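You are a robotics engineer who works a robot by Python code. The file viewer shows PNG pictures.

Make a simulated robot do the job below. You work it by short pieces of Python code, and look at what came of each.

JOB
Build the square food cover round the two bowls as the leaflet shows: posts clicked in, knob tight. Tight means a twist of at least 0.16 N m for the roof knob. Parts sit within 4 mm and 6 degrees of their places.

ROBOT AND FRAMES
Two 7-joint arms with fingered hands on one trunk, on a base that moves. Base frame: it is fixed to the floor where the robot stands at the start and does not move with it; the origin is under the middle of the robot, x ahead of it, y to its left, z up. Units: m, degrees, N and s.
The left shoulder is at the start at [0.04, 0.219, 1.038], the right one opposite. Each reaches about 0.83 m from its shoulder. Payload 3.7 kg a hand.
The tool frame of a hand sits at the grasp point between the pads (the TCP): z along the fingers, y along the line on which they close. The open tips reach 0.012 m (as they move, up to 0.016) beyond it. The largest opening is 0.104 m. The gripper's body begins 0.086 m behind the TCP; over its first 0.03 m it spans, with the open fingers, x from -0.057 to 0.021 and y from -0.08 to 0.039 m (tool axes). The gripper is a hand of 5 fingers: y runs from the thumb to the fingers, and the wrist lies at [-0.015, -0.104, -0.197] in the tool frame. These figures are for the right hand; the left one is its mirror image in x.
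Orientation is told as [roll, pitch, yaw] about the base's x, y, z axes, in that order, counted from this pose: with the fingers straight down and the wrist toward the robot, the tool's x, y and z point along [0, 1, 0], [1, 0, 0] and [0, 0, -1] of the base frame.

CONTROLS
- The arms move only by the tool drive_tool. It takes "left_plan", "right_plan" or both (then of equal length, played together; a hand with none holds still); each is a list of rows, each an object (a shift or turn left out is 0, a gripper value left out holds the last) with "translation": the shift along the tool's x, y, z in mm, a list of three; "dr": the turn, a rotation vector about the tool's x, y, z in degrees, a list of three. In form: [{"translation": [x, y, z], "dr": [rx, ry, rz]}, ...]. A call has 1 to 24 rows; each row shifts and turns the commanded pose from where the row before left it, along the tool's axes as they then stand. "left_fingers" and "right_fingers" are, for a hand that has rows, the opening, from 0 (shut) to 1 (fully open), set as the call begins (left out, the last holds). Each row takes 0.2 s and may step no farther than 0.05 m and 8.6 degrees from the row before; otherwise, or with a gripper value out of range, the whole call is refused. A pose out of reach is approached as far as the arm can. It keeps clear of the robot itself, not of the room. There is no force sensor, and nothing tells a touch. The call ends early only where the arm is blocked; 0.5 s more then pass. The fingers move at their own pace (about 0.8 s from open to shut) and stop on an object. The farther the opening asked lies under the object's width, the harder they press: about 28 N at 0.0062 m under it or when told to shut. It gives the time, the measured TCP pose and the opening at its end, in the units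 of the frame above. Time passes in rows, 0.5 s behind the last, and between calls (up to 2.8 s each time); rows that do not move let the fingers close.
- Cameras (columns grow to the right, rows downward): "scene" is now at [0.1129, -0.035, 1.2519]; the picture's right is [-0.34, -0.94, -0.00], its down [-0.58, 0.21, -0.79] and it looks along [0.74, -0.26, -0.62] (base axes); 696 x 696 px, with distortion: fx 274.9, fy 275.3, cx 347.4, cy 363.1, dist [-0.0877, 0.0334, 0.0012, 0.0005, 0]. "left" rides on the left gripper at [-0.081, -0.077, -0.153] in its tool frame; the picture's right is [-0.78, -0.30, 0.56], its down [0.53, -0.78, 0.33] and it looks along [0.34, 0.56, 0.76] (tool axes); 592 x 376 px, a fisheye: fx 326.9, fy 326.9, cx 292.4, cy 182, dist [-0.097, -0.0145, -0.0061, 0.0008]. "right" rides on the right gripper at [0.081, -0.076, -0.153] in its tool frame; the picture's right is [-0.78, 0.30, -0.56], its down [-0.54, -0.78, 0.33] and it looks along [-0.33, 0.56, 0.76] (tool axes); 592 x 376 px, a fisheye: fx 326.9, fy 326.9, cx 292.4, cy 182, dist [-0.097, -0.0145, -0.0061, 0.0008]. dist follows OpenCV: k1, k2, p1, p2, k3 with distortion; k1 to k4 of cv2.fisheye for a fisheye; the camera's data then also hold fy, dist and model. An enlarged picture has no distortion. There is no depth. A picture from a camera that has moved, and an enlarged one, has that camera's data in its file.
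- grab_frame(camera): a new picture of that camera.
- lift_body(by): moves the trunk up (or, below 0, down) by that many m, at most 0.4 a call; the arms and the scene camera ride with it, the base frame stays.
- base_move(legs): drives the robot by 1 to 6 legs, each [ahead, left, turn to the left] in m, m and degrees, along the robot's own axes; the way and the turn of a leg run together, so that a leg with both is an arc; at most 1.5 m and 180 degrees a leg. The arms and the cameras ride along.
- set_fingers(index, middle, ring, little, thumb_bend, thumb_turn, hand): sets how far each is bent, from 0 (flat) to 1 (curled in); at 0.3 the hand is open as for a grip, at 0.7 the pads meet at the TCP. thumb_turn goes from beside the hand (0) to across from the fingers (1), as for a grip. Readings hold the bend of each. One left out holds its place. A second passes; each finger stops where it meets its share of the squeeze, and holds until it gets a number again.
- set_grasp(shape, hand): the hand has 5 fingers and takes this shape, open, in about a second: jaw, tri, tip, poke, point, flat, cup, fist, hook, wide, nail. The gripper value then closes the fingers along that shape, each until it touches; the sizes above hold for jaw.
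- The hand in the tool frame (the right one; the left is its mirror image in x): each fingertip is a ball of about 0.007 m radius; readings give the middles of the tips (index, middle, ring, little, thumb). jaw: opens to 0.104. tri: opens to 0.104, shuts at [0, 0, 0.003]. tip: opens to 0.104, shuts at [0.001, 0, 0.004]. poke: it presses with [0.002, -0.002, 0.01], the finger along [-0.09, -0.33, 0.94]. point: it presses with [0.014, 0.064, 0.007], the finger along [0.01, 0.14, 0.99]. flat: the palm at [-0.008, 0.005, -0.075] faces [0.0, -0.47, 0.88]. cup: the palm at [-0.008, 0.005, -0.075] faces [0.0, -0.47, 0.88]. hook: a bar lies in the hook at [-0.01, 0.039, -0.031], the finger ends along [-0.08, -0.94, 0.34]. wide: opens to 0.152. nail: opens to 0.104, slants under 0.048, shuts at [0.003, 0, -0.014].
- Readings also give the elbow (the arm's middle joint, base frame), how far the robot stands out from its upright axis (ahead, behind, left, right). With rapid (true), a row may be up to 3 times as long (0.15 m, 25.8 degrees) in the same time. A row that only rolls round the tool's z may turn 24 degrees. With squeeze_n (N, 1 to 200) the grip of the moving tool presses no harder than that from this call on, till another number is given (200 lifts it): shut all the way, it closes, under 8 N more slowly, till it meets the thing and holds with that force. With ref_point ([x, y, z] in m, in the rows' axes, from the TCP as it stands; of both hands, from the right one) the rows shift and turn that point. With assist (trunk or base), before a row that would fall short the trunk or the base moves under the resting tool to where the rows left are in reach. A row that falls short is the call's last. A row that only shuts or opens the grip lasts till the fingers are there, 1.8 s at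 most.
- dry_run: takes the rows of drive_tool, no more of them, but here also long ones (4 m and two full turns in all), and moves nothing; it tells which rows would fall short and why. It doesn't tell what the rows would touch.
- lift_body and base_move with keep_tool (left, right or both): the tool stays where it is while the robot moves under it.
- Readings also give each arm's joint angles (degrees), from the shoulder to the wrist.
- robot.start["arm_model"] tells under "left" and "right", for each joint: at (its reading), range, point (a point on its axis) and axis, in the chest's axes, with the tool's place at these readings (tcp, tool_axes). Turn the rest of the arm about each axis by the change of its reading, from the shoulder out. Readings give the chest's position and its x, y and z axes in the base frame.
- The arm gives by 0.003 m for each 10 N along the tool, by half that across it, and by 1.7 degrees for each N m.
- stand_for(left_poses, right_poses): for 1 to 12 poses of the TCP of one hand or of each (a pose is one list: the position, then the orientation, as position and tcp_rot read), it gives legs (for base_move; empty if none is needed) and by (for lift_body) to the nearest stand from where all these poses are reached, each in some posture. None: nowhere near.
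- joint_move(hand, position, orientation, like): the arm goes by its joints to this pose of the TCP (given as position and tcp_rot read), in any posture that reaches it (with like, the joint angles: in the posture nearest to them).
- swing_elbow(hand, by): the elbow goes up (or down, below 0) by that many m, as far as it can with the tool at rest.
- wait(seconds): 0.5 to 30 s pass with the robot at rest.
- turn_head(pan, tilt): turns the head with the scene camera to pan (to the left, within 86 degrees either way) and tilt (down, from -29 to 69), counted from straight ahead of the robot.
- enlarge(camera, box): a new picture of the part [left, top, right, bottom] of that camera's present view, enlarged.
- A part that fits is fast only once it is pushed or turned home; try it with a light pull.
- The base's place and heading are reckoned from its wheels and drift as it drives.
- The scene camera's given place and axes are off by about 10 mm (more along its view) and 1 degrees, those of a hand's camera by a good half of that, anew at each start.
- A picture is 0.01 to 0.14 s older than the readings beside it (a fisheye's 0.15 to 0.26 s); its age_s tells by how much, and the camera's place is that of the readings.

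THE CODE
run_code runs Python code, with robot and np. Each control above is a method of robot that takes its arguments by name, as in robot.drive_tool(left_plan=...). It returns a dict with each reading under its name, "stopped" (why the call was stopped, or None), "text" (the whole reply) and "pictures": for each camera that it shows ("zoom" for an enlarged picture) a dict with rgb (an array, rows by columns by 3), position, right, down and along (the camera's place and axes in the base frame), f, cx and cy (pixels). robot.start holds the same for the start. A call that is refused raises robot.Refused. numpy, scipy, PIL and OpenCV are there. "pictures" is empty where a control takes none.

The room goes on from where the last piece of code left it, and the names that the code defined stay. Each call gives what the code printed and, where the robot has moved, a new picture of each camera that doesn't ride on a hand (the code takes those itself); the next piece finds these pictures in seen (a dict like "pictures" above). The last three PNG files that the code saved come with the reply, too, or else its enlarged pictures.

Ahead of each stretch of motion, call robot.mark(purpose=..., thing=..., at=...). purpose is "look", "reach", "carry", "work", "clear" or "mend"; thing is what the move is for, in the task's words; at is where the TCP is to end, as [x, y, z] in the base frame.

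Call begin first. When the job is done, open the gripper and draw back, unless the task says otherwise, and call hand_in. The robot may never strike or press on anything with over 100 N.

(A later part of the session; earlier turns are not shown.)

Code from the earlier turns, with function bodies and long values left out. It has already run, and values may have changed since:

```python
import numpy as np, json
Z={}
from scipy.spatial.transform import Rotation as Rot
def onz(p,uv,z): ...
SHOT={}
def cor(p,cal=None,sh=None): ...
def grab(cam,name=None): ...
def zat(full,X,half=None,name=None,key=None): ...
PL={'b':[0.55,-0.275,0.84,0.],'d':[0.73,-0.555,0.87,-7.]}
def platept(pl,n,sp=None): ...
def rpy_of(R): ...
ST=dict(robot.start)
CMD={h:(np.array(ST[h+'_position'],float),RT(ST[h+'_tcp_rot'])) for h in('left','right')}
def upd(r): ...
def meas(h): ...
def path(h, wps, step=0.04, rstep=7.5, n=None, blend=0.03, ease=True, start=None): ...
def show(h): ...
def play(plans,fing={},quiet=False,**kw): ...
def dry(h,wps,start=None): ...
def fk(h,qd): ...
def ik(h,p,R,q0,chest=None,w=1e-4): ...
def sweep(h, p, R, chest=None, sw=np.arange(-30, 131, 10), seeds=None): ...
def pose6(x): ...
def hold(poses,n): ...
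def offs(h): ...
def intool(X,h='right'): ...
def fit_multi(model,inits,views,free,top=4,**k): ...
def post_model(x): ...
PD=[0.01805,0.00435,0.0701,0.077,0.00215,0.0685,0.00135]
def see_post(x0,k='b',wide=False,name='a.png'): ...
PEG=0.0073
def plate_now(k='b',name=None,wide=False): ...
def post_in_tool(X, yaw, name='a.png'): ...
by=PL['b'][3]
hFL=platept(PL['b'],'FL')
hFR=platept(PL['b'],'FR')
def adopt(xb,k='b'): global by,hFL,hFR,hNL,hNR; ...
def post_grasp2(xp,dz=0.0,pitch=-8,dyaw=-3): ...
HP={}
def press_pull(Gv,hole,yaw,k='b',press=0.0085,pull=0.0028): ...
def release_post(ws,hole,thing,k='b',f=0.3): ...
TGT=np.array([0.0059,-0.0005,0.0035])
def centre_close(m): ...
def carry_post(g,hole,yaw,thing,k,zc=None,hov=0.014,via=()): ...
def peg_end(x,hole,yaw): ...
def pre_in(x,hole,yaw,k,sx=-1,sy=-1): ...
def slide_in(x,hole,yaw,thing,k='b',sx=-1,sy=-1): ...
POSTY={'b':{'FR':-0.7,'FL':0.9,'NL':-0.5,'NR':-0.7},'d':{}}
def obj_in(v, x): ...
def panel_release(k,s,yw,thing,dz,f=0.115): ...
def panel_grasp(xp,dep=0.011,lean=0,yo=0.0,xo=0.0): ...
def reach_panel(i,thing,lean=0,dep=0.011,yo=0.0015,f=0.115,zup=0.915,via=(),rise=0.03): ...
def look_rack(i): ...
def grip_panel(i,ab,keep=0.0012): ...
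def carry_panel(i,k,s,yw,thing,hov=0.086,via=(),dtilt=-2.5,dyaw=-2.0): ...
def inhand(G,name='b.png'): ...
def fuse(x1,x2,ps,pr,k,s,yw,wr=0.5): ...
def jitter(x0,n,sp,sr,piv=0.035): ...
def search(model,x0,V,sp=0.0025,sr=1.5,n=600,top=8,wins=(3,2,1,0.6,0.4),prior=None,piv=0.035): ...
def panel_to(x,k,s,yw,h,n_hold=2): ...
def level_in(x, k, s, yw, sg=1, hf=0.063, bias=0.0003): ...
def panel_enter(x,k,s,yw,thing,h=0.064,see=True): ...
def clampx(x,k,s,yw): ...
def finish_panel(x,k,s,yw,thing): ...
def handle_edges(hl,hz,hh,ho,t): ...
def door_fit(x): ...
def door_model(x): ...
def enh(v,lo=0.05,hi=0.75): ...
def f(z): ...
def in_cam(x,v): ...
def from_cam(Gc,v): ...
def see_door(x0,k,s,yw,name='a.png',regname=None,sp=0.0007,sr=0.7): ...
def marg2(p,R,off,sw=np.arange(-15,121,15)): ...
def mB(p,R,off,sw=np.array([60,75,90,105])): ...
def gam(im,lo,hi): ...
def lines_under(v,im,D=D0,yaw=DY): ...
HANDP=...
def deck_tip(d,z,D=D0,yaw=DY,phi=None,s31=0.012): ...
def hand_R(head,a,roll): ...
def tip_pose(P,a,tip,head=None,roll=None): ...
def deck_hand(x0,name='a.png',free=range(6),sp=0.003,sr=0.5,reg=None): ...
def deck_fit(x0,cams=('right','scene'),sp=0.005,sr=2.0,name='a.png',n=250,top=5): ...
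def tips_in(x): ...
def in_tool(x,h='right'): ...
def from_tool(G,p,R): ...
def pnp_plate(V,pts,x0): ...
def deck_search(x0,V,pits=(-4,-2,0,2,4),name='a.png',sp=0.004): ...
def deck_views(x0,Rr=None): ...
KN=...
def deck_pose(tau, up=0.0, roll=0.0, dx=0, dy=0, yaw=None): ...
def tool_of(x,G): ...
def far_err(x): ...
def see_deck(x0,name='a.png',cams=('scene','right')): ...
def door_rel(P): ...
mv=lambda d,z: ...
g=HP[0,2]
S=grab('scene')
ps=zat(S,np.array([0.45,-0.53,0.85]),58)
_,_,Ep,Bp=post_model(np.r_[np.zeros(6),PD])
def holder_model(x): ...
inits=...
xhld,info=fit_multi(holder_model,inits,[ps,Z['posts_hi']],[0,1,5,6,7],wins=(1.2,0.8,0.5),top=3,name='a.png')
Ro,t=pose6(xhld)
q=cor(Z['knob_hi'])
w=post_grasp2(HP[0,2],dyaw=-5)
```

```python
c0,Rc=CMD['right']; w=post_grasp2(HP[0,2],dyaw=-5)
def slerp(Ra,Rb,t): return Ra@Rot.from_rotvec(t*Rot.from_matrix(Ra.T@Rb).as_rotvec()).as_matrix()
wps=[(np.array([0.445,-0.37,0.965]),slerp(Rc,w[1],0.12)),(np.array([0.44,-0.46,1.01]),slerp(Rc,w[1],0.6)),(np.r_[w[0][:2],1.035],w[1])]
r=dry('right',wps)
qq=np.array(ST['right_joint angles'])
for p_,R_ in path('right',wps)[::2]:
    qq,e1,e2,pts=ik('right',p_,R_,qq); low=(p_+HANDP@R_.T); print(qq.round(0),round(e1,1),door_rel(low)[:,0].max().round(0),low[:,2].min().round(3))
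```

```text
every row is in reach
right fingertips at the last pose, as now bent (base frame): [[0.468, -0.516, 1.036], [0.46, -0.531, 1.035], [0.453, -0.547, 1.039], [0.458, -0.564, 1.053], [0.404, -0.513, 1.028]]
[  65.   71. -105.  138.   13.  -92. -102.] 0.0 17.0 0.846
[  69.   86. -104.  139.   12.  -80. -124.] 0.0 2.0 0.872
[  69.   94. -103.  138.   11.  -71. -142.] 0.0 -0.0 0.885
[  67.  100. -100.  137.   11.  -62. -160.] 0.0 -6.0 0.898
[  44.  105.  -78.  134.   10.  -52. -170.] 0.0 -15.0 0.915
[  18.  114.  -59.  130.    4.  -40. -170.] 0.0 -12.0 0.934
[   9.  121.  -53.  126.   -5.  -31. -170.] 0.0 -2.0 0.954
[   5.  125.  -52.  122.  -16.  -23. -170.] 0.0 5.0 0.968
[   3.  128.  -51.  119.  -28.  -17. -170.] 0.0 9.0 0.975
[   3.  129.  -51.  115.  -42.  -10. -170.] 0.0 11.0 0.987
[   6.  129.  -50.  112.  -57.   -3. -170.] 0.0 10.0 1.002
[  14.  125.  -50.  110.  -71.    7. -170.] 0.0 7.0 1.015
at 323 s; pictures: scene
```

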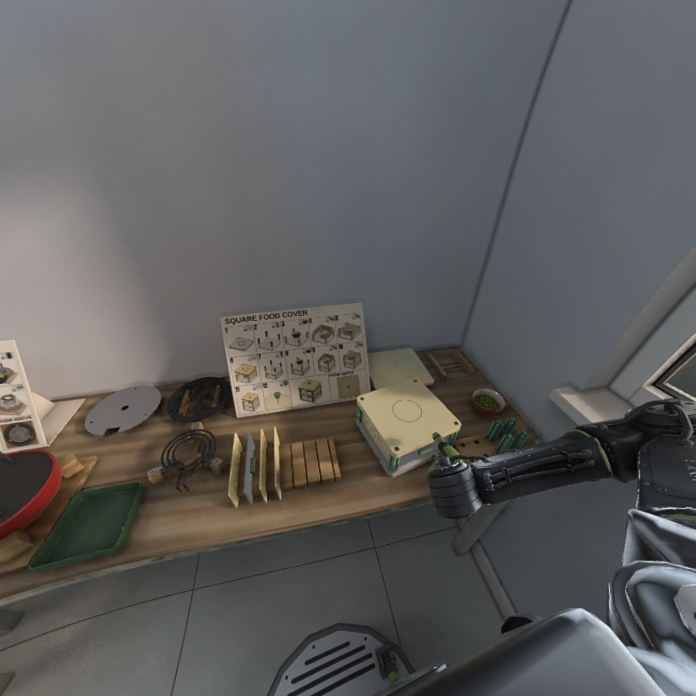

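```python
for zz in (1.035,0.87):
    d,out=sweep('right',np.r_[w[0][:2],zz],w[1],None,np.array([45,60,75,90]))
    for br in 'BA': print(zz,br,[(int(s),q.round(0).tolist()) for s,q,m,j,e in out[br]])
```

```text
1.035 B [(45, [-15.0, 54.0, 50.0, 110.0, 61.0, -81.0, 1.0]), (60, [-33.0, 61.0, 55.0, 110.0, 67.0, -70.0, 7.0]), (75, [-57.0, 67.0, 68.0, 110.0, 73.0, -58.0, 11.0]), (90, [-88.0, 69.0, 88.0, 110.0, 78.0, -46.0, 15.0])]
1.035 A [(45, [-15.0, 54.0, 50.0, 110.0, -119.0, 81.0, -179.0]), (60, [-33.0, 61.0, 55.0, 110.0, -113.0, 70.0, -173.0]), (75, [-57.0, 67.0, 68.0, 110.0, -107.0, 58.0, -169.0]), (90, [-88.0, 70.0, 88.0, 110.0, -102.0, 46.0, -165.0])]
0.87 B [(45, [-18.0, 38.0, 39.0, 101.0, 51.0, -62.0, -12.0]), (60, [-27.0, 47.0, 35.0, 101.0, 55.0, -52.0, -4.0]), (75, [-36.0, 56.0, 32.0, 101.0, 58.0, -42.0, 5.0]), (90, [-49.0, 65.0, 33.0, 101.0, 59.0, -32.0, 16.0])]
0.87 A [(45, [-18.0, 38.0, 39.0, 101.0, -129.0, 62.0, 168.0]), (60, [-27.0, 47.0, 35.0, 101.0, -125.0, 52.0, 176.0]), (75, [-36.0, 56.0, 32.0, 101.0, -122.0, 42.0, -175.0]), (90, [-49.0, 65.0, 33.0, 101.0, -121.0, 32.0, -164.0])]
at 323 s; pictures: none, as the robot has not moved
```

```python
def blend_path(qs,n=24,h='right',chest=None):
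    chest=np.array(ST['chest position']) if chest is None else chest
    qs=np.array(qs,float); L=np.r_[0,np.cumsum(np.abs(np.diff(qs,axis=0)).max(1))]; out=[]
    for t in np.linspace(0,1,n+1):
        s=(3*t*t-2*t**3)*0.6+t*0.4; q=np.array([np.interp(s*L[-1],L,qs[:,i]) for i in range(7)]); a,B,pts=fk(h,q); out.append((a+chest,B,q,pts+chest))
    return out
d,out=sweep('right',np.r_[w[0][:2],1.035],w[1],None,np.array([45,55])); qT=out['B'][1][1]
q0=np.array(ST['right_joint angles'])
for a,B,q,pts in blend_path([q0,qT],12):
    P=a+HANDP@B.T; dr=door_rel(P); print(a.round(3),rpy_of(B).round(0),'low',P[:,2].min().round(3),'d',dr[:,0].max().round(0),'ymin',P[:,1].min().round(3),'elbow',pts[3].round(2))
```

```text
[ 0.441 -0.3    0.929] [  62.   61. -132.] low 0.841 d 21.0 ymin -0.35 elbow [ 0.22 -0.46  1.16]
[ 0.448 -0.299  0.929] [  56.   67. -143.] low 0.843 d 32.0 ymin -0.341 elbow [ 0.22 -0.46  1.15]
[ 0.457 -0.299  0.929] [  38.   73. -168.] low 0.85 d 45.0 ymin -0.33 elbow [ 0.21 -0.46  1.14]
[ 0.466 -0.302  0.929] [ -3.  75. 142.] low 0.859 d 54.0 ymin -0.339 elbow [ 0.21 -0.46  1.12]
[ 0.472 -0.31   0.93 ] [-32.  66. 101.] low 0.857 d 57.0 ymin -0.36 elbow [ 0.19 -0.45  1.11]
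[ 0.476 -0.323  0.931] [-40.  53.  79.] low 0.861 d 72.0 ymin -0.38 elbow [ 0.18 -0.45  1.1 ]
[ 0.476 -0.343  0.935] [-39.  39.  63.] low 0.872 d 85.0 ymin -0.398 elbow [ 0.16 -0.45  1.08]
[ 0.473 -0.368  0.942] [-34.  26.  48.] low 0.892 d 87.0 ymin -0.443 elbow [ 0.14 -0.45  1.08]
[ 0.466 -0.399  0.955] [-27.  14.  33.] low 0.917 d 76.0 ymin -0.48 elbow [ 0.11 -0.45  1.07]
[ 0.457 -0.432  0.973] [-19.   6.  19.] low 0.948 d 55.0 ymin -0.509 elbow [ 0.09 -0.46  1.07]
[ 0.446 -0.465  0.995] [-12.  -1.   6.] low 0.978 d 29.0 ymin -0.531 elbow [ 0.07 -0.46  1.07]
[ 0.434 -0.492  1.017] [-5. -5. -4.] low 0.998 d 18.0 ymin -0.556 elbow [ 0.05 -0.46  1.08]
[ 0.425 -0.512  1.035] [  0.  -8. -11.] low 1.015 d 7.0 ymin -0.583 elbow [ 0.04 -0.46  1.08]
at 323 s; pictures: none, as the robot has not moved
```

```python
pA=np.array([0.475,-0.385,1.025]); ph1=path('right',[(np.array([0.442,-0.345,0.985]),Rc),(pA,Rc)],step=0.03,blend=0.04)
qq=q0.copy()
for p_,R_ in ph1: qq,e1,e2,pts=ik('right',p_,R_,qq)
print(qq.round(0),e1)
bl=blend_path([qq,qT],10)
for a,B,q,pts in bl:
    P=a+HANDP@B.T; dr=door_rel(P); print(a.round(3),rpy_of(B).round(0),'low',P[:,2].min().round(3),'d',dr[:,0].max().round(0),'ymin',P[:,1].min().round(3),'elbow',pts[3].round(2))
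wps=[(np.array([0.442,-0.345,0.985]),Rc),(pA,Rc)]+[(a,B) for a,B,q,pts in bl[2:-1]]+[(np.r_[w[0][:2],1.035],w[1])]
r=dry('right',wps)
ps=path('right',wps,step=0.035,rstep=8,blend=0.03); print(len(ps))
for p_,R_ in ps[:8]:
    P=p_+KN@R_.T; T_=p_+np.array(ST['right_fingertips'])@R_.T; print(door_rel(T_)[:,0].max().round(0),door_rel(np.r_[P,T_])[:,2].min().round(0))
```

```text
[  78.   86.  -94.  136.   32.  -83. -120.] 0.0001311615685300575
[ 0.475 -0.385  1.025] [  62.   61. -132.] low 0.936 d 45.0 ymin -0.435 elbow [ 0.13 -0.49  1.21]
[ 0.485 -0.383  1.031] [  59.   68. -140.] low 0.946 d 59.0 ymin -0.425 elbow [ 0.14 -0.49  1.21]
[ 0.499 -0.379  1.037] [  35.   78. -170.] low 0.96 d 73.0 ymin -0.408 elbow [ 0.15 -0.49  1.2 ]
[ 0.51  -0.375  1.041] [-36.  76. 108.] low 0.967 d 82.0 ymin -0.416 elbow [ 0.16 -0.48  1.18]
[ 0.517 -0.374  1.039] [-54.  59.  78.] low 0.966 d 102.0 ymin -0.429 elbow [ 0.16 -0.48  1.16]
[ 0.516 -0.38   1.033] [-51.  39.  63.] low 0.969 d 118.0 ymin -0.439 elbow [ 0.15 -0.48  1.14]
[ 0.506 -0.396  1.026] [-42.  21.  49.] low 0.978 d 116.0 ymin -0.469 elbow [ 0.14 -0.47  1.11]
[ 0.489 -0.423  1.021] [-30.   6.  32.] low 0.992 d 95.0 ymin -0.505 elbow [ 0.11 -0.47  1.1 ]
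[ 0.467 -0.455  1.022] [-18.  -2.  15.] low 1.001 d 58.0 ymin -0.53 elbow [ 0.08 -0.46  1.09]
[ 0.443 -0.488  1.028] [-7. -6. -1.] low 1.006 d 27.0 ymin -0.547 elbow [ 0.06 -0.46  1.08]
[ 0.425 -0.512  1.035] [  0.  -8. -11.] low 1.015 d 7.0 ymin -0.583 elbow [ 0.04 -0.46  1.08]
every row is in reach
right fingertips at the last pose, as now bent (base frame): [[0.468, -0.516, 1.036], [0.46, -0.531, 1.035], [0.454, -0.547, 1.039], [0.459, -0.564, 1.053], [0.404, -0.513, 1.028]]
30
-18.0 -13.0
-19.0 14.0
-13.0 40.0
2.0 61.0
13.0 73.0
21.0 79.0
28.0 86.0
34.0 92.0
at 323 s; pictures: scene
```

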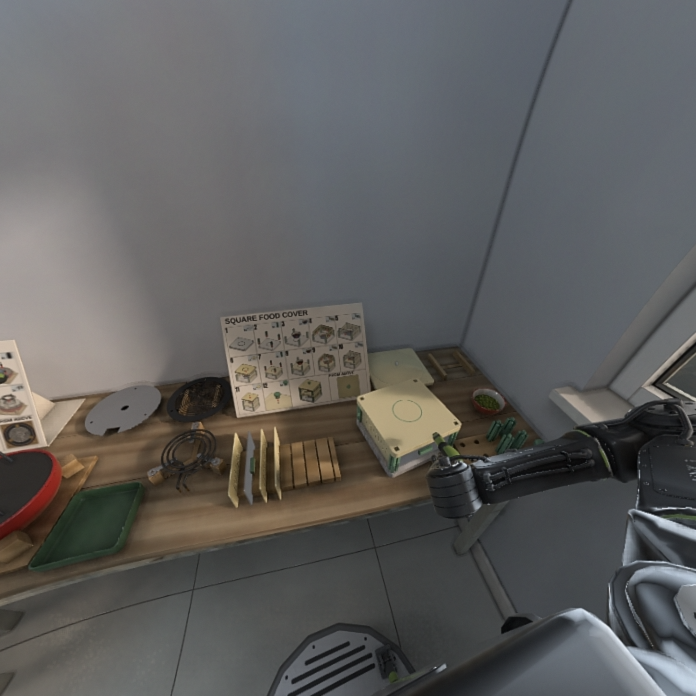

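```python
robot.mark(purpose='reach',thing='post',at=[float(v) for v in w[0]])
r=play({'right':ps}); print(ST['right_joint angles'],ST['right_elbow'])
if not r['stopped'] and ST['right_joint angles'][5]<0:
    r=upd(robot.set_grasp(shape='tip',hand='right')); print(ST['right_fingertips'])
    def lift(by_,**k):
        r=upd(robot.lift_body(by=by_,**k))
        if not k:
            for h in CMD: CMD[h]=(CMD[h][0]+[0,0,by_],CMD[h][1])
        print('lift',r['stopped'],ST['trunk travel left (down, up)'],ST['chest position']); return r
    lift(-0.09); show('right'); show('left')
```

```text
t=330.0 right pos [ 0.4253 -0.5147  1.0347] rot [0.2, -8.0, -11.1] gap 0.0491 | meas-cmd mm [ 0.7 -2.9 -0.3] deg [ 0.19 -0.04  0.19] stopped None
[73.2, 110.7, -79.9, 109.9, 81.9, -38.7, 16.8] [-0.0004, -0.4829, 1.2534]
[[0.0017, 0.0562, 0.0028], [-0.0087, -0.004, -0.0428], [-0.0265, -0.0074, -0.0509], [-0.0372, -0.0097, -0.057], [0.0006, -0.0588, 0.0021]]
lift None [-0.369, 0.103] [0.0513, 0.0405, 1.1309]
t=332.6 right pos [ 0.425  -0.5152  0.9452] rot [0.3, -8.1, -11.2] gap 0.0908 | meas-cmd mm [ 0.4 -3.4  0.2] deg [ 0.27 -0.16  0.1 ] stopped None
t=332.6 left pos [0.459  0.3615 1.1416] rot [-0.4, 0.0, -15.1] gap 0.1039 | meas-cmd mm [-1.   1.5  1.6] deg [-0.39  0.1  -0.1 ] stopped None
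at 333 s; pictures: scene
```

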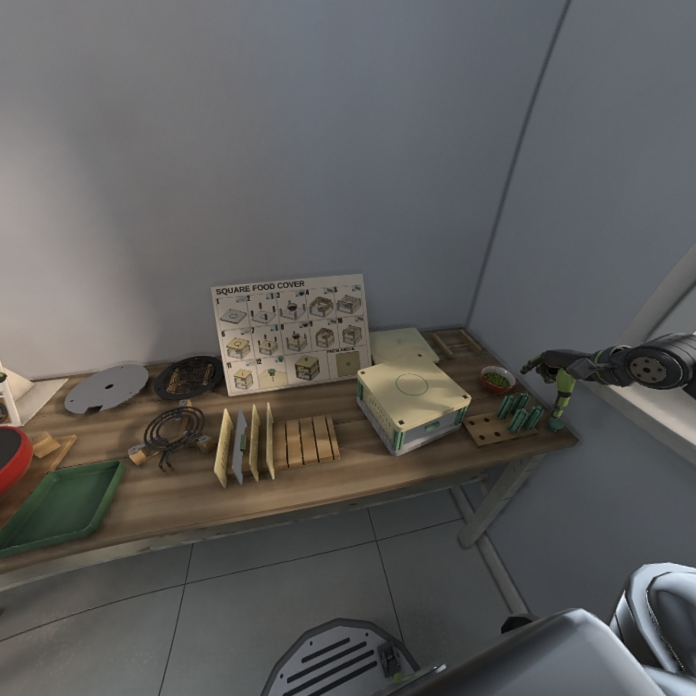

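```python
xb=plate_now('d'); print(xb[:6]); 
def reach_post2(g,f,wps=(),thing='post',step=0.04,zap=0.925):
    w=post_grasp2(g,dyaw=-5); w=(w[0]-np.array([0.0010,-0.0025,-0.001]),w[1])
    robot.mark(purpose='reach',thing=thing,at=[float(v) for v in w[0]])
    ps=path('right',list(wps)+[(np.r_[w[0][:2],zap],w[1])],step=step,blend=0.03)
    play({'right':hold(ps,1)},{'right':f},squeeze_n=15)
    x=post_in_tool(np.array(g[:3]),g[5]); p,R=meas('right'); tgt=x[:3]+[0,0,0.055]-R@TGT
    print('lateral error mm',((p-tgt)*1e3).round(1)); c=CMD['right']
    return x,tgt
x,tgt=reach_post2(HP[0,2],0.27,step=0.012,zap=0.905); print(ST['right_fingertips'])
```

```text
plate moved [0.2 0. ] 0.05 0.12 0.919
[ 0.5702 -0.2885  0.9046  0.      0.      6.3495]
t=337.1 right pos [ 0.424  -0.5113  0.9044] rot [0.3, -8.0, -11.1] gap 0.0281 | meas-cmd mm [ 0.4 -2.  -0.6] deg [ 0.29 -0.06  0.2 ] stopped None
post seen off [ 2.7  0.8 -0.2] -6.0 0.685 tip in tool [ 6.8  1.9 16.9]
lateral error mm [-4.4 -0.1 34.9]
[[0.0004, 0.0214, 0.0037], [-0.0095, -0.0047, -0.0475], [-0.0247, -0.007, -0.0545], [-0.0357, -0.0078, -0.062], [-0.0004, -0.0222, 0.0027]]
at 337 s; pictures: scene, a.png
```

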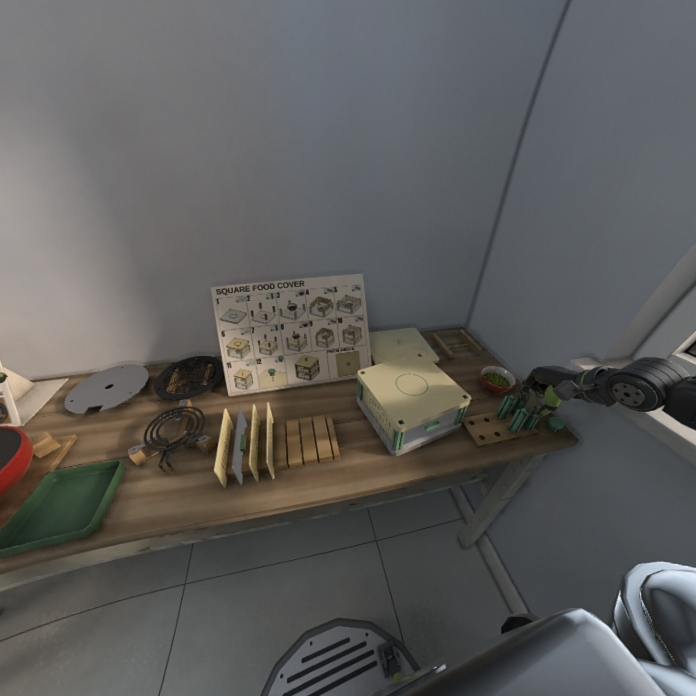

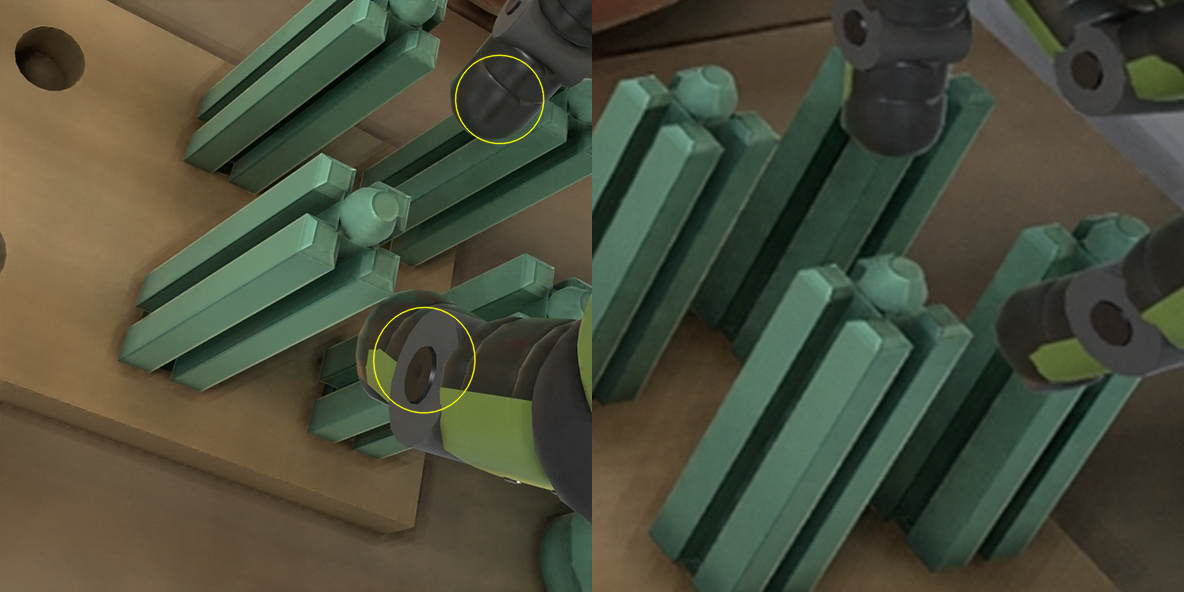

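```python
def down_close(x,tgt,g):
    c0,S0_=CMD['right']; o=offs('right')[0]; t=tgt-o*[1,1,0]-[0,0,0.0008]
    play({'right':hold(path('right',[(np.r_[t[:2],c0[2]-0.009],S0_),(t,S0_)],step=0.014,blend=0),2)})
    x=post_in_tool(np.array(x[:3]),g[5]); m=intool(x[:3]+[0,0,0.055]); print('axis in tool',(m*1e3).round(1))
    if np.abs(m-TGT).max()>0.005: return False
    return centre_close(m)
g=HP[0,2]; ok=down_close(x,tgt,g); print(ok)
```

```text
t=338.4 right pos [ 0.4288 -0.513   0.8682] rot [0.3, -8.0, -11.2] gap 0.0281 | meas-cmd mm [ 0.8 -3.8 -0.5] deg [ 0.29 -0.06  0.1 ] stopped None
post seen off [-0.4 -1.2 -0.3] -5.9 0.676 tip in tool [  6.5   1.7 -19.3]
axis in tool [ 6.4 -1.3  2.5]
left over [ 0.5 -0.8 -1. ] after 0
t=339.5 right pos [ 0.4287 -0.5131  0.8685] rot [0.3, -8.0, -11.2] gap 0.015 | meas-cmd mm [ 0.7 -3.9 -0.2] deg [ 0.29 -0.06  0.1 ] stopped None
[0.0016, 0.0137, 0.0039] [0.0, -0.0152, 0.0032]
True
at 340 s; pictures: scene, a.png
```

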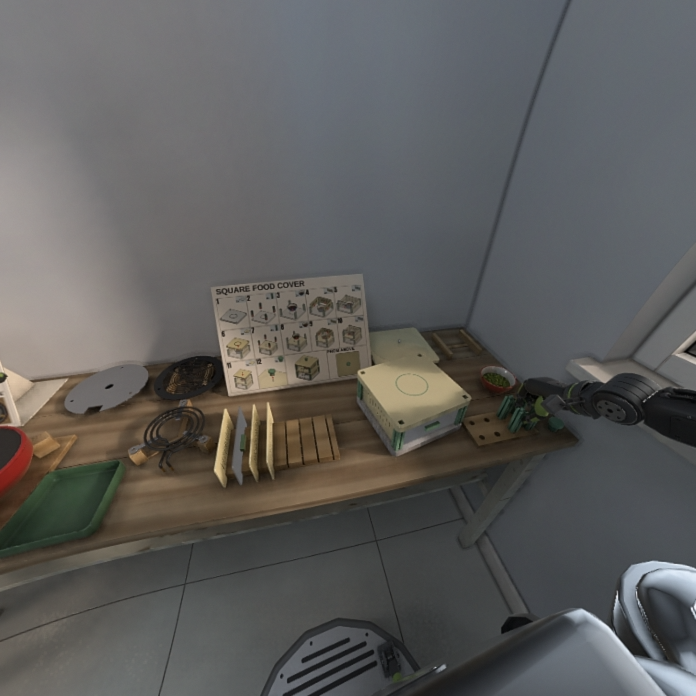

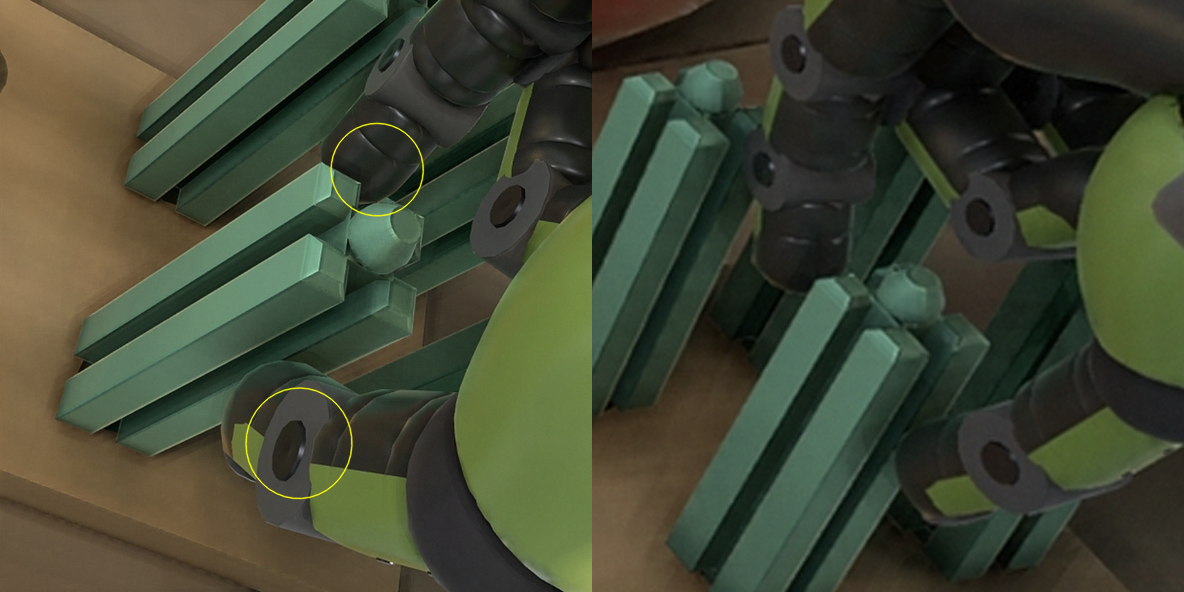

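```python
adopt(xb,'d'); yd=PL['d'][3]; print(by,hFL)
hole=hFL; th='post'
x,vv=carry_post(g,hole,yd,th,'d')
```

```text
6.3495046484901465 [ 0.647  -0.1924  0.9046]
t=344.0 right pos [ 0.6425 -0.1989  0.9769] rot [0.6, -8.1, 1.4] gap 0.0146 | meas-cmd mm [-0.7 -0.9  0.8] deg [ 0.3  -0.09  0.03] stopped None
reg scene seen-ref mm [ 0.2  0.1 -0.1] deg [ 0.02  0.12 -0.05] 0.098 [858]
reg right seen-ref mm [ 0.8  1.5 -1.9] deg [-0.03 -0.04 -0.01] 0.055 [75, 81, 156, 204, 144]
right [ 0.6476 -0.1969  0.9232 -1.3656 -1.8624  4.7702] 0.678 | scene says along ray mm 1.9 miss [0.1, 0.1] 0.628
post - socket mm [ 1.25 -4.96 17.28] [-1.37 -1.86  4.77]
at 344 s; pictures: scene, a.png
```

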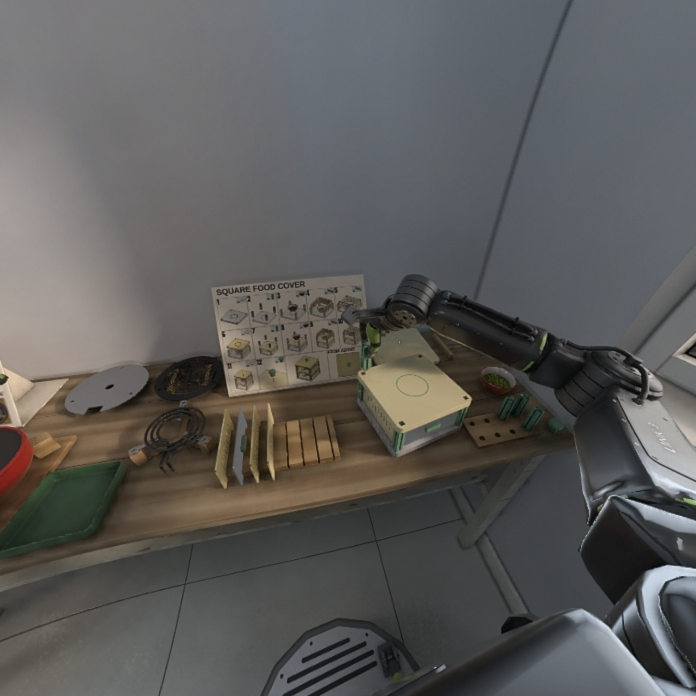

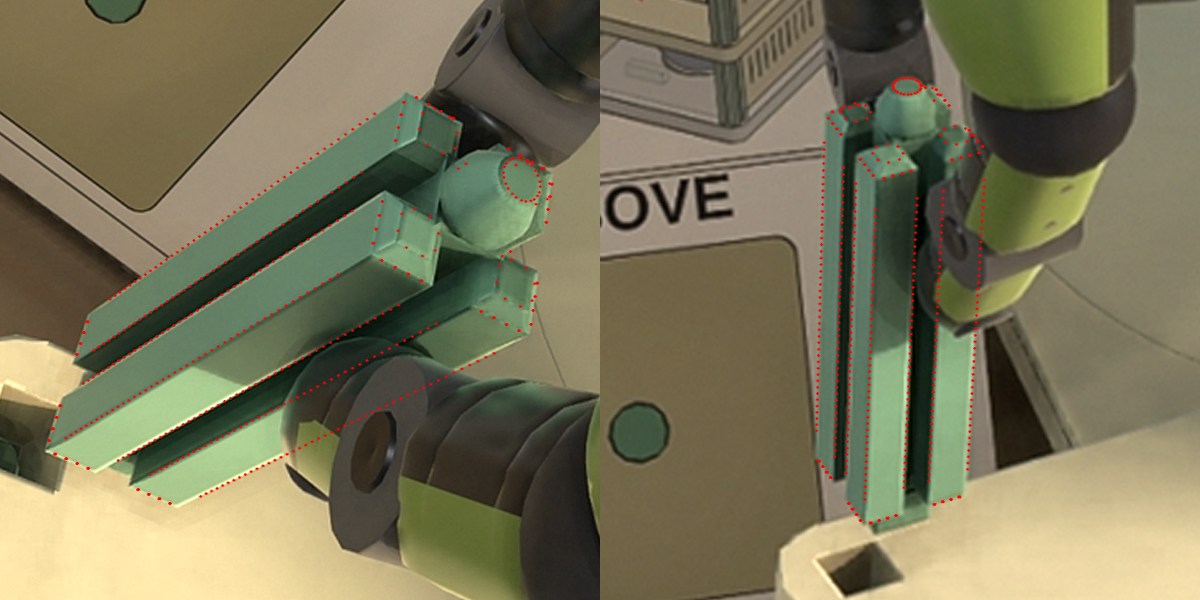

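```python
x,vv=pre_in(x,hole,yd,'d')
```

```text
t=345.1 right pos [ 0.6411 -0.1976  0.971 ] rot [4.2, -8.2, 2.6] gap 0.0146 | meas-cmd mm [-1.5 -1.7  2. ] deg [0.18 0.02 0.03] stopped None
reg scene seen-ref mm [ 0.1  0.1 -0. ] deg [ 0.03  0.13 -0.06] 0.089 [855]
reg right seen-ref mm [ 0.8  2.2 -1.9] deg [-0.04 -0.01  0.06] 0.052 [66, 72, 165, 194, 127]
right [ 0.6452 -0.1921  0.9172  2.2604 -2.0704  6.4653] 0.638 | scene says along ray mm 2.8 miss [0.0, 0.0] 0.642
peg end mm [-0.55  0.06  3.23] lean deg [-2.06 -2.26] yaw off 0.12
at 345 s; pictures: scene, a.png
```

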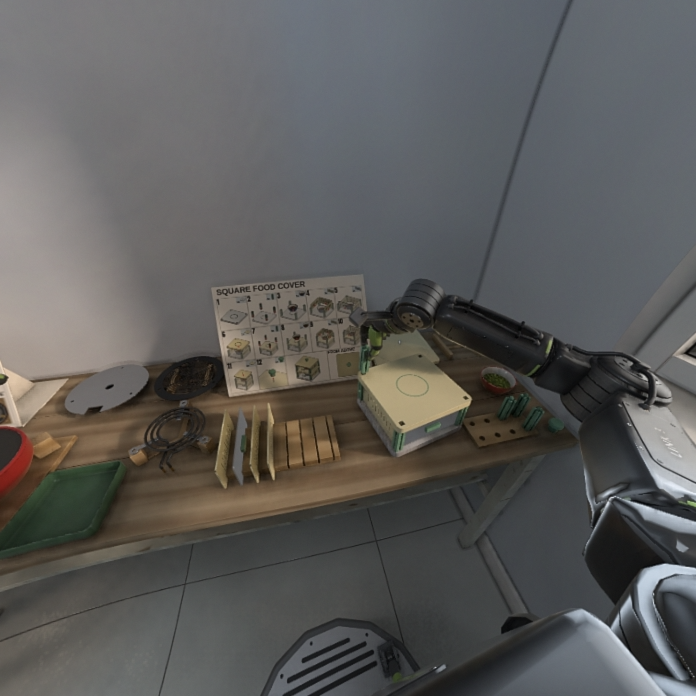

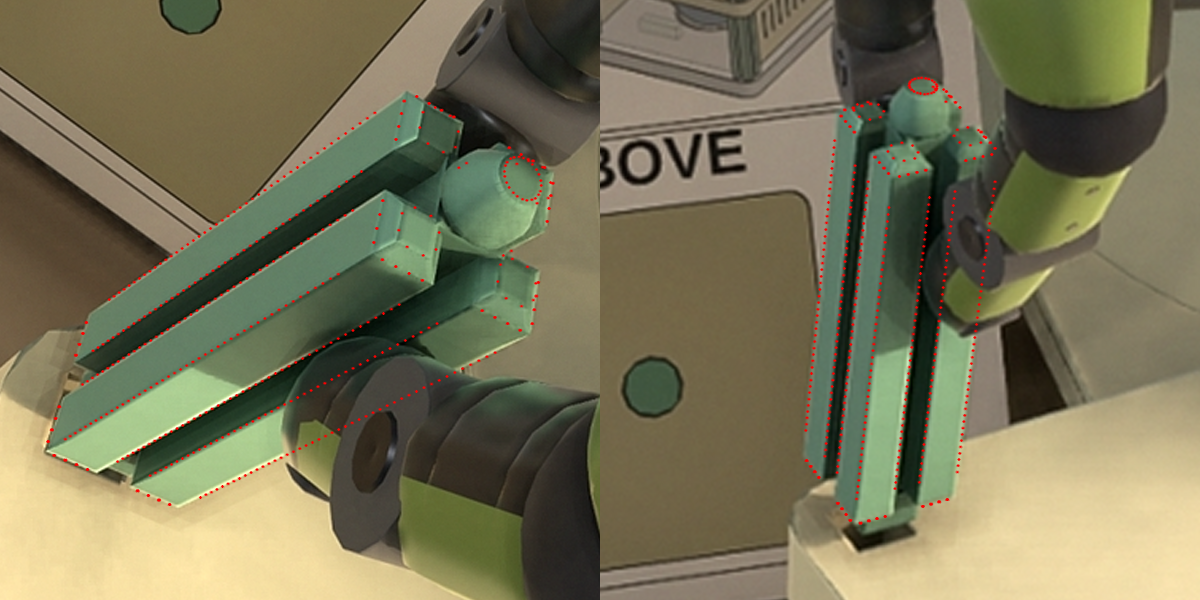

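```python
Gv,give=slide_in(x,hole,yd,th,'d')
x0=np.r_[hole+[0,0,PEG-0.0045],0,0,yd]; x,vv=see_post(x0,'d',wide=True); e=peg_end(x,hole,yd)
```

```text
t=347.0 right pos [ 0.6446 -0.1953  0.9614] rot [1.7, -6.4, 2.8] gap 0.0146 | meas-cmd mm [-0.4 -2.  -0. ] deg [ 0.09 -0.1   0.06] stopped None
give [ 1.1 -0.2 -2.1]
reg scene seen-ref mm [-1.  0. -0.] deg [ 0.04  0.05 -0.11] 0.09 [855]
reg right seen-ref mm [-1.5  1.3 -2.4] deg [-0.03 -0.09 -0.09] 0.071 [46, 48, 163, 186, 113]
right [ 0.6468 -0.1918  0.9077 -0.241   0.3787  6.4561] 0.68 | scene says along ray mm -2.0 miss [0.2, 0.2] 0.563
peg end mm [-0.83  1.15 -2.73] lean deg [0.38 0.24] yaw off 0.11
at 347 s; pictures: scene, a.png
```

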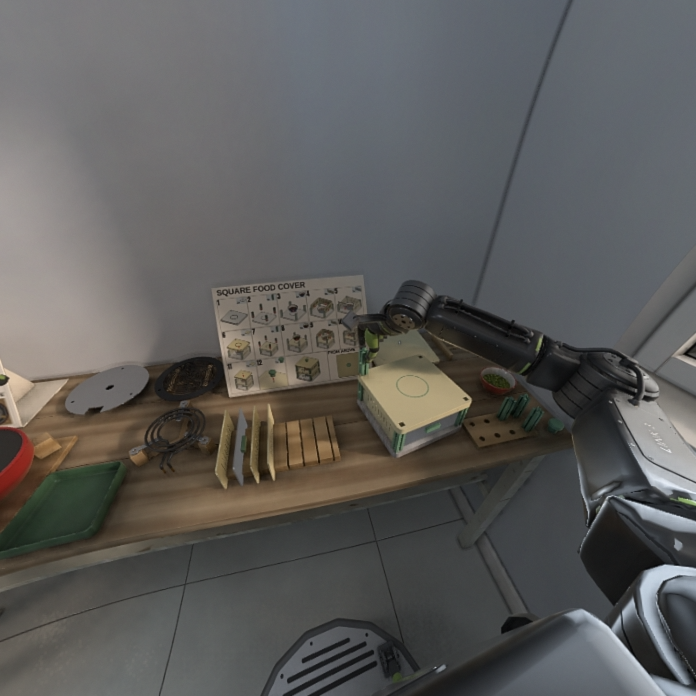

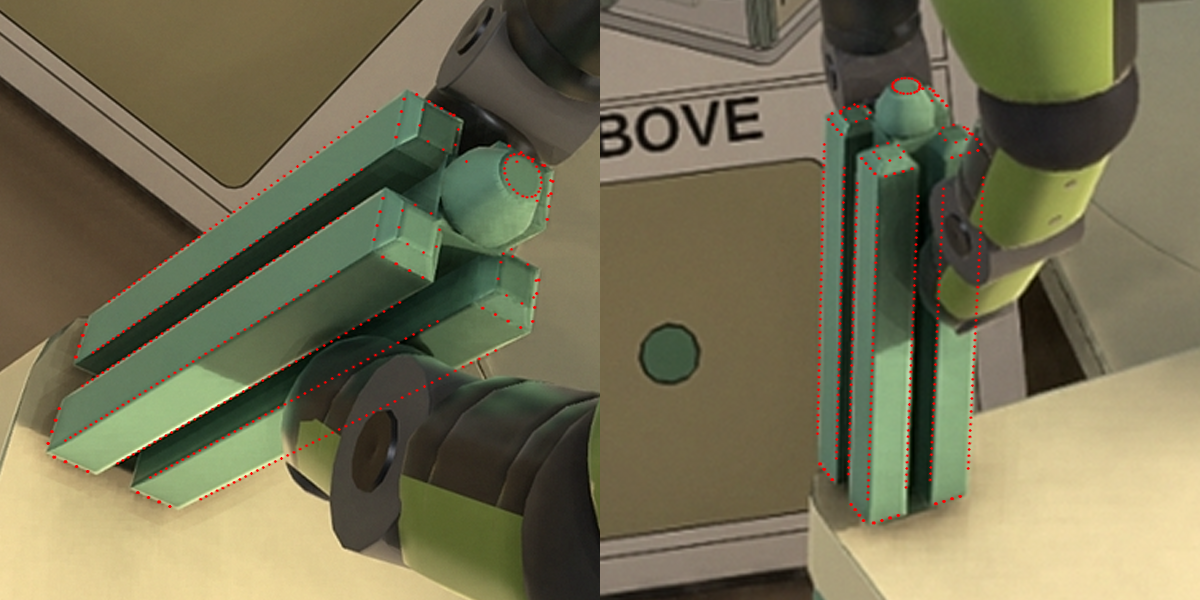

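```python
ws=press_pull(Gv,hole,yd,'d')
```

```text
t=348.0 right pos [ 0.6442 -0.1953  0.9571] rot [2.0, -6.7, 2.8] gap 0.0148 | meas-cmd mm [-0.1 -2.4  7. ] deg [ 0.41 -0.39  0.1 ] stopped None
give [ 0.3 -0.4  7. ]
plate moved [-0.7  0.8  0. ] [ 0.01  0.11 -0.19] 0.098
scene off mm [ 0.01  0.01 -0.07] [-0.26  0.07  7.1 ] 0.63
t=349.4 right pos [ 0.6446 -0.1965  0.9622] rot [2.0, -6.2, 2.8] gap 0.0143 | meas-cmd mm [-0.5 -3.3  0.8] deg [0.38 0.11 0.09] stopped None
plate [-0.2  1.3  1.1] [ 0.31 -0.25 -0.31] 0.101 socket moved [0.3 0.9 2. ]
post-socket [ 0.01  0.04 -0.01] [ 0.18 -0.23  6.74] 0.605
at 350 s; pictures: scene, b.png, a.png
```

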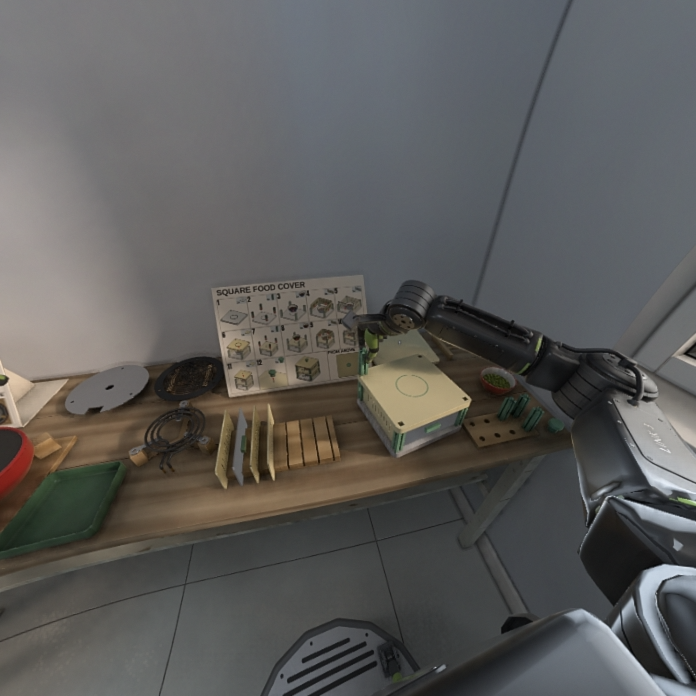

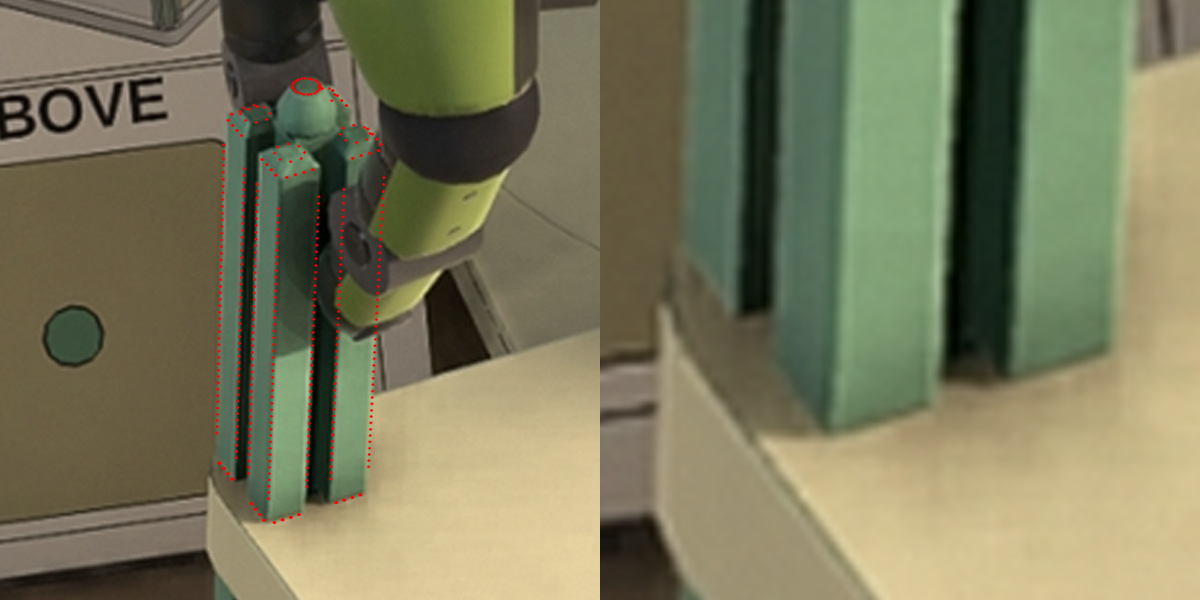

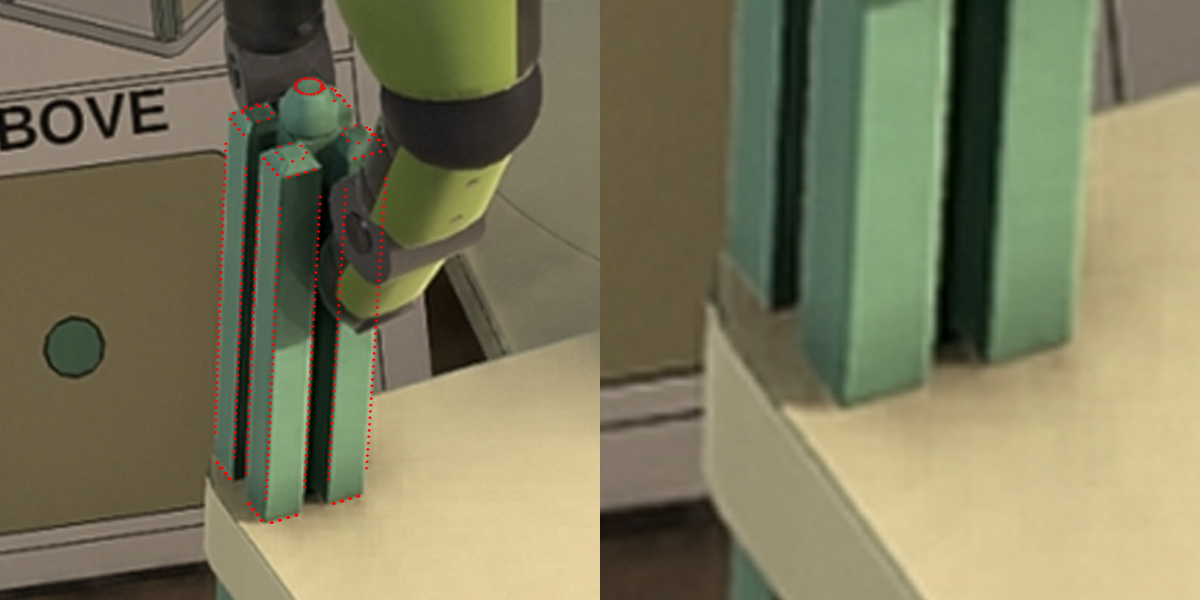

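```python
ws=(ws[0]+[0,0,-0.001],ws[1]); xb=release_post(ws,hole,th,'d'); print(xb[:6])
```

```text
t=352.4 right pos [ 0.6461 -0.1945  0.9573] rot [2.0, -6.2, 2.8] gap 0.0318 | meas-cmd mm [ 1.  -1.3 -0. ] deg [0.38 0.11 0.09] stopped None
[-0.0004, 0.0226, 0.0039] [-0.0004, -0.0236, 0.0027]
plate moved [0.  0.8] -0.21 0.102 0.889
[ 0.5702 -0.2877  0.9046  0.      0.      6.1379]
at 352 s; pictures: scene, a.png
```

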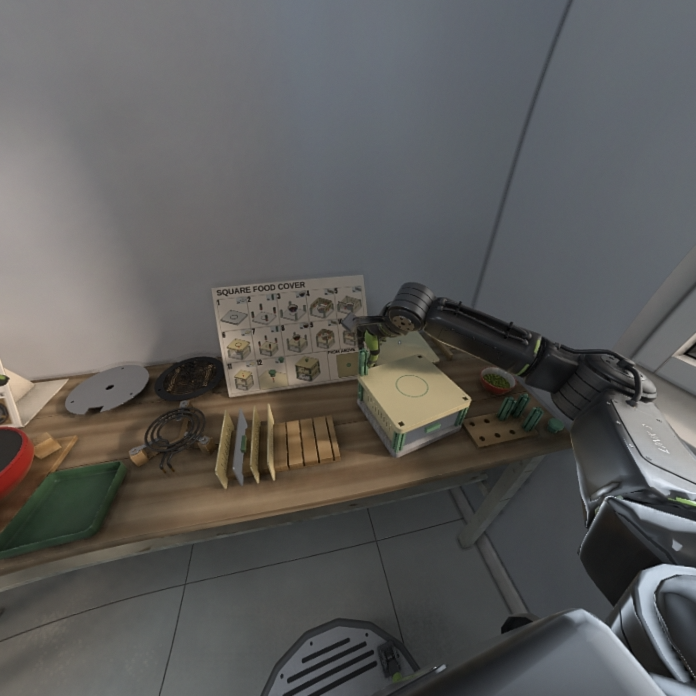

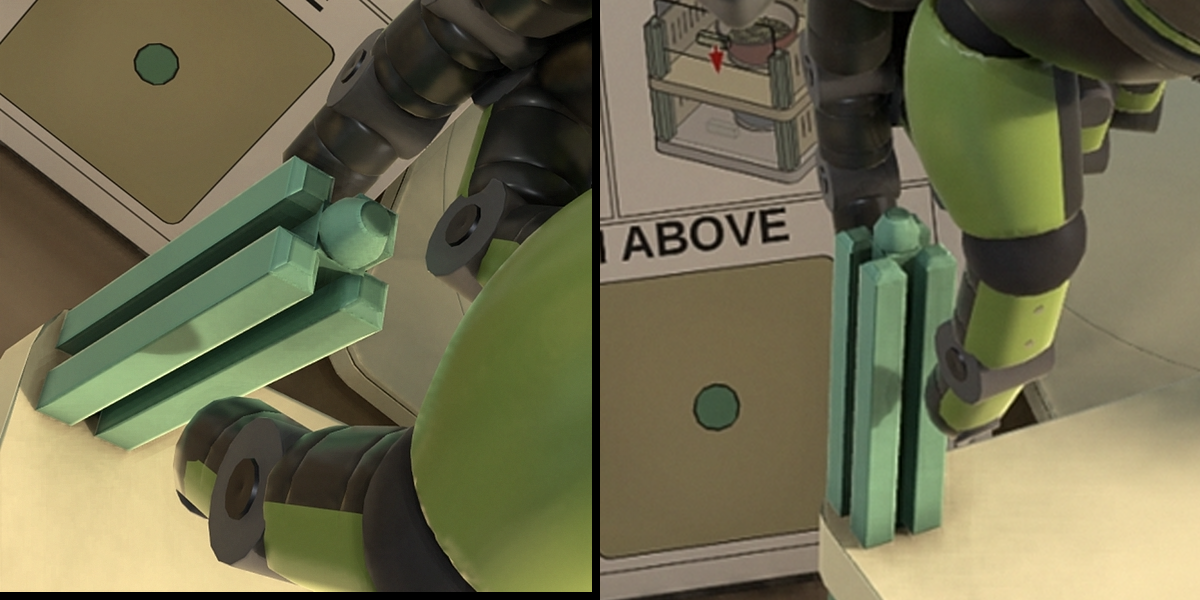

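```python
adopt(xb,'d'); yd=PL['d'][3]; POSTY['d']['FL']=0.6
def next_post(key,f=0.3,via=(),dx=0.002):
    g=HP[key].copy(); g[0]+=dx; c0,S0_=CMD['right']; w=post_grasp2(g,dyaw=-5)
    x,tgt=reach_post2(g,f,wps=[(np.r_[c0[:2],1.01],S0_)]+list(via)+[(np.r_[w[0][:2]+[0.01,0.01],0.975],w[1])],step=0.04,zap=0.906)
    return g,x,tgt
g,x,tgt=next_post((1,2))
```

```text
t=356.3 right pos [ 0.4704 -0.5138  0.9056] rot [0.3, -7.7, -11.0] gap 0.0314 | meas-cmd mm [-0.   0.4 -0.4] deg [0.35 0.24 0.3 ] stopped None
post seen off [ 0.1  1.3 -0.5] -6.1 0.689 tip in tool [ 4.4  0.1 18.1]
lateral error mm [-2.2  1.9 36.4]
at 356 s; pictures: scene, a.png
```

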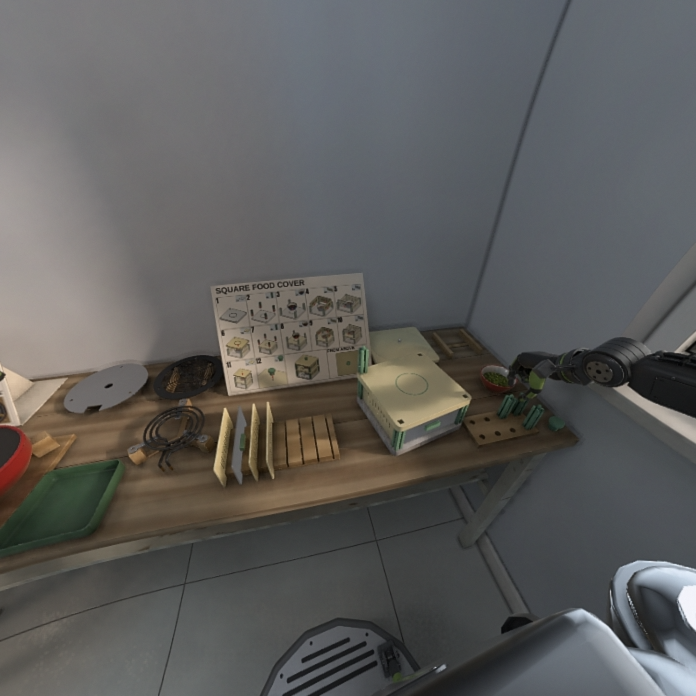

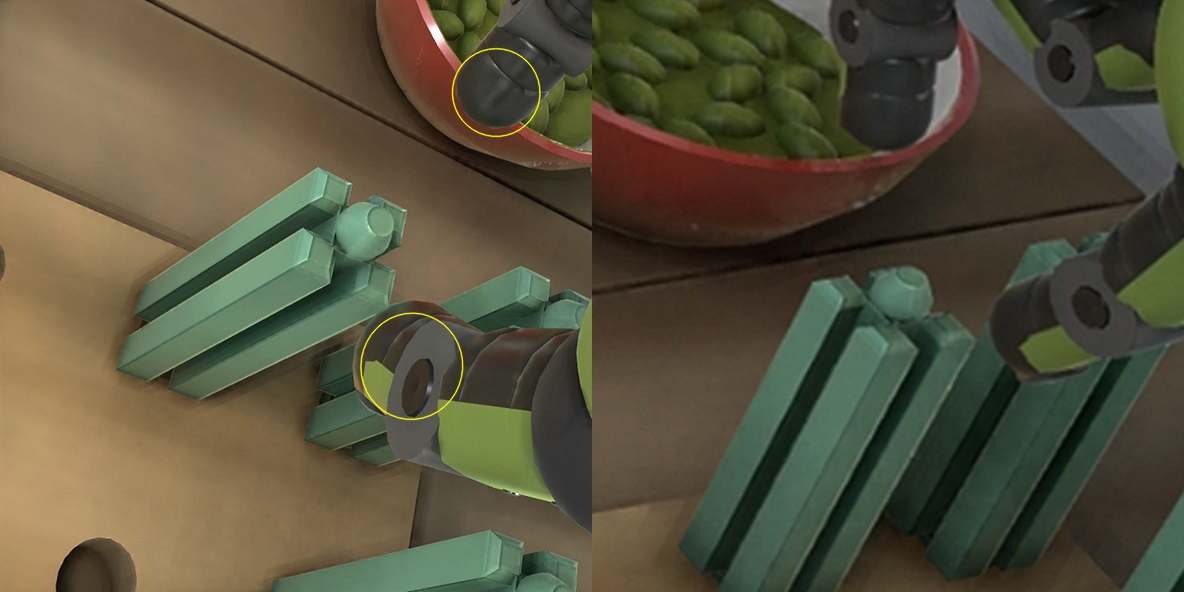

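```python
ok=down_close(x,tgt,g); print(ok)
if ok:
    hole=hFR; x,vv=carry_post(g,hole,yd,th,'d')
```

```text
t=357.6 right pos [ 0.4729 -0.5182  0.8668] rot [0.4, -7.6, -11.0] gap 0.0314 | meas-cmd mm [ 0.2 -2.1 -1.6] deg [0.47 0.32 0.32] stopped None
post seen off [-0.6 -1.4 -0.1] -5.9 0.696 tip in tool [  7.    1.7 -20.7]
axis in tool [ 6.9 -1.2  1.1]
left over [-0.6 -0.4  0.7] after 1
t=359.7 right pos [ 0.4725 -0.5166  0.8699] rot [0.2, -7.7, -11.0] gap 0.0124 | meas-cmd mm [ 0.7 -1.6 -0.8] deg [0.25 0.26 0.29] stopped None
[0.0052, 0.0112, 0.0046] [-0.0012, -0.0164, 0.0025]
True
t=363.9 right pos [ 0.6632 -0.3731  0.9735] rot [0.3, -7.7, 1.2] gap 0.0117 | meas-cmd mm [ 1.  -2.7 -2.6] deg [ 0.1   0.   -0.19] stopped None
reg scene seen-ref mm [-0.1  0.   0.1] deg [ 0.04  0.05 -0.03] 0.103 [850]
reg right seen-ref mm [ 0.9  1.4 -0.7] deg [-0.06 -0.05 -0.04] 0.064 [62, 145, 89, 399, 139, 139]
right [ 0.6652 -0.3669  0.9164 -0.1905 -1.9602  2.251 ] 0.727 | scene says along ray mm -0.3 miss [0.1, 0.1] 0.671
post - socket mm [-0.92 -1.94 12.02] [-0.19 -1.96  2.25]
at 364 s; pictures: scene, a.png
```

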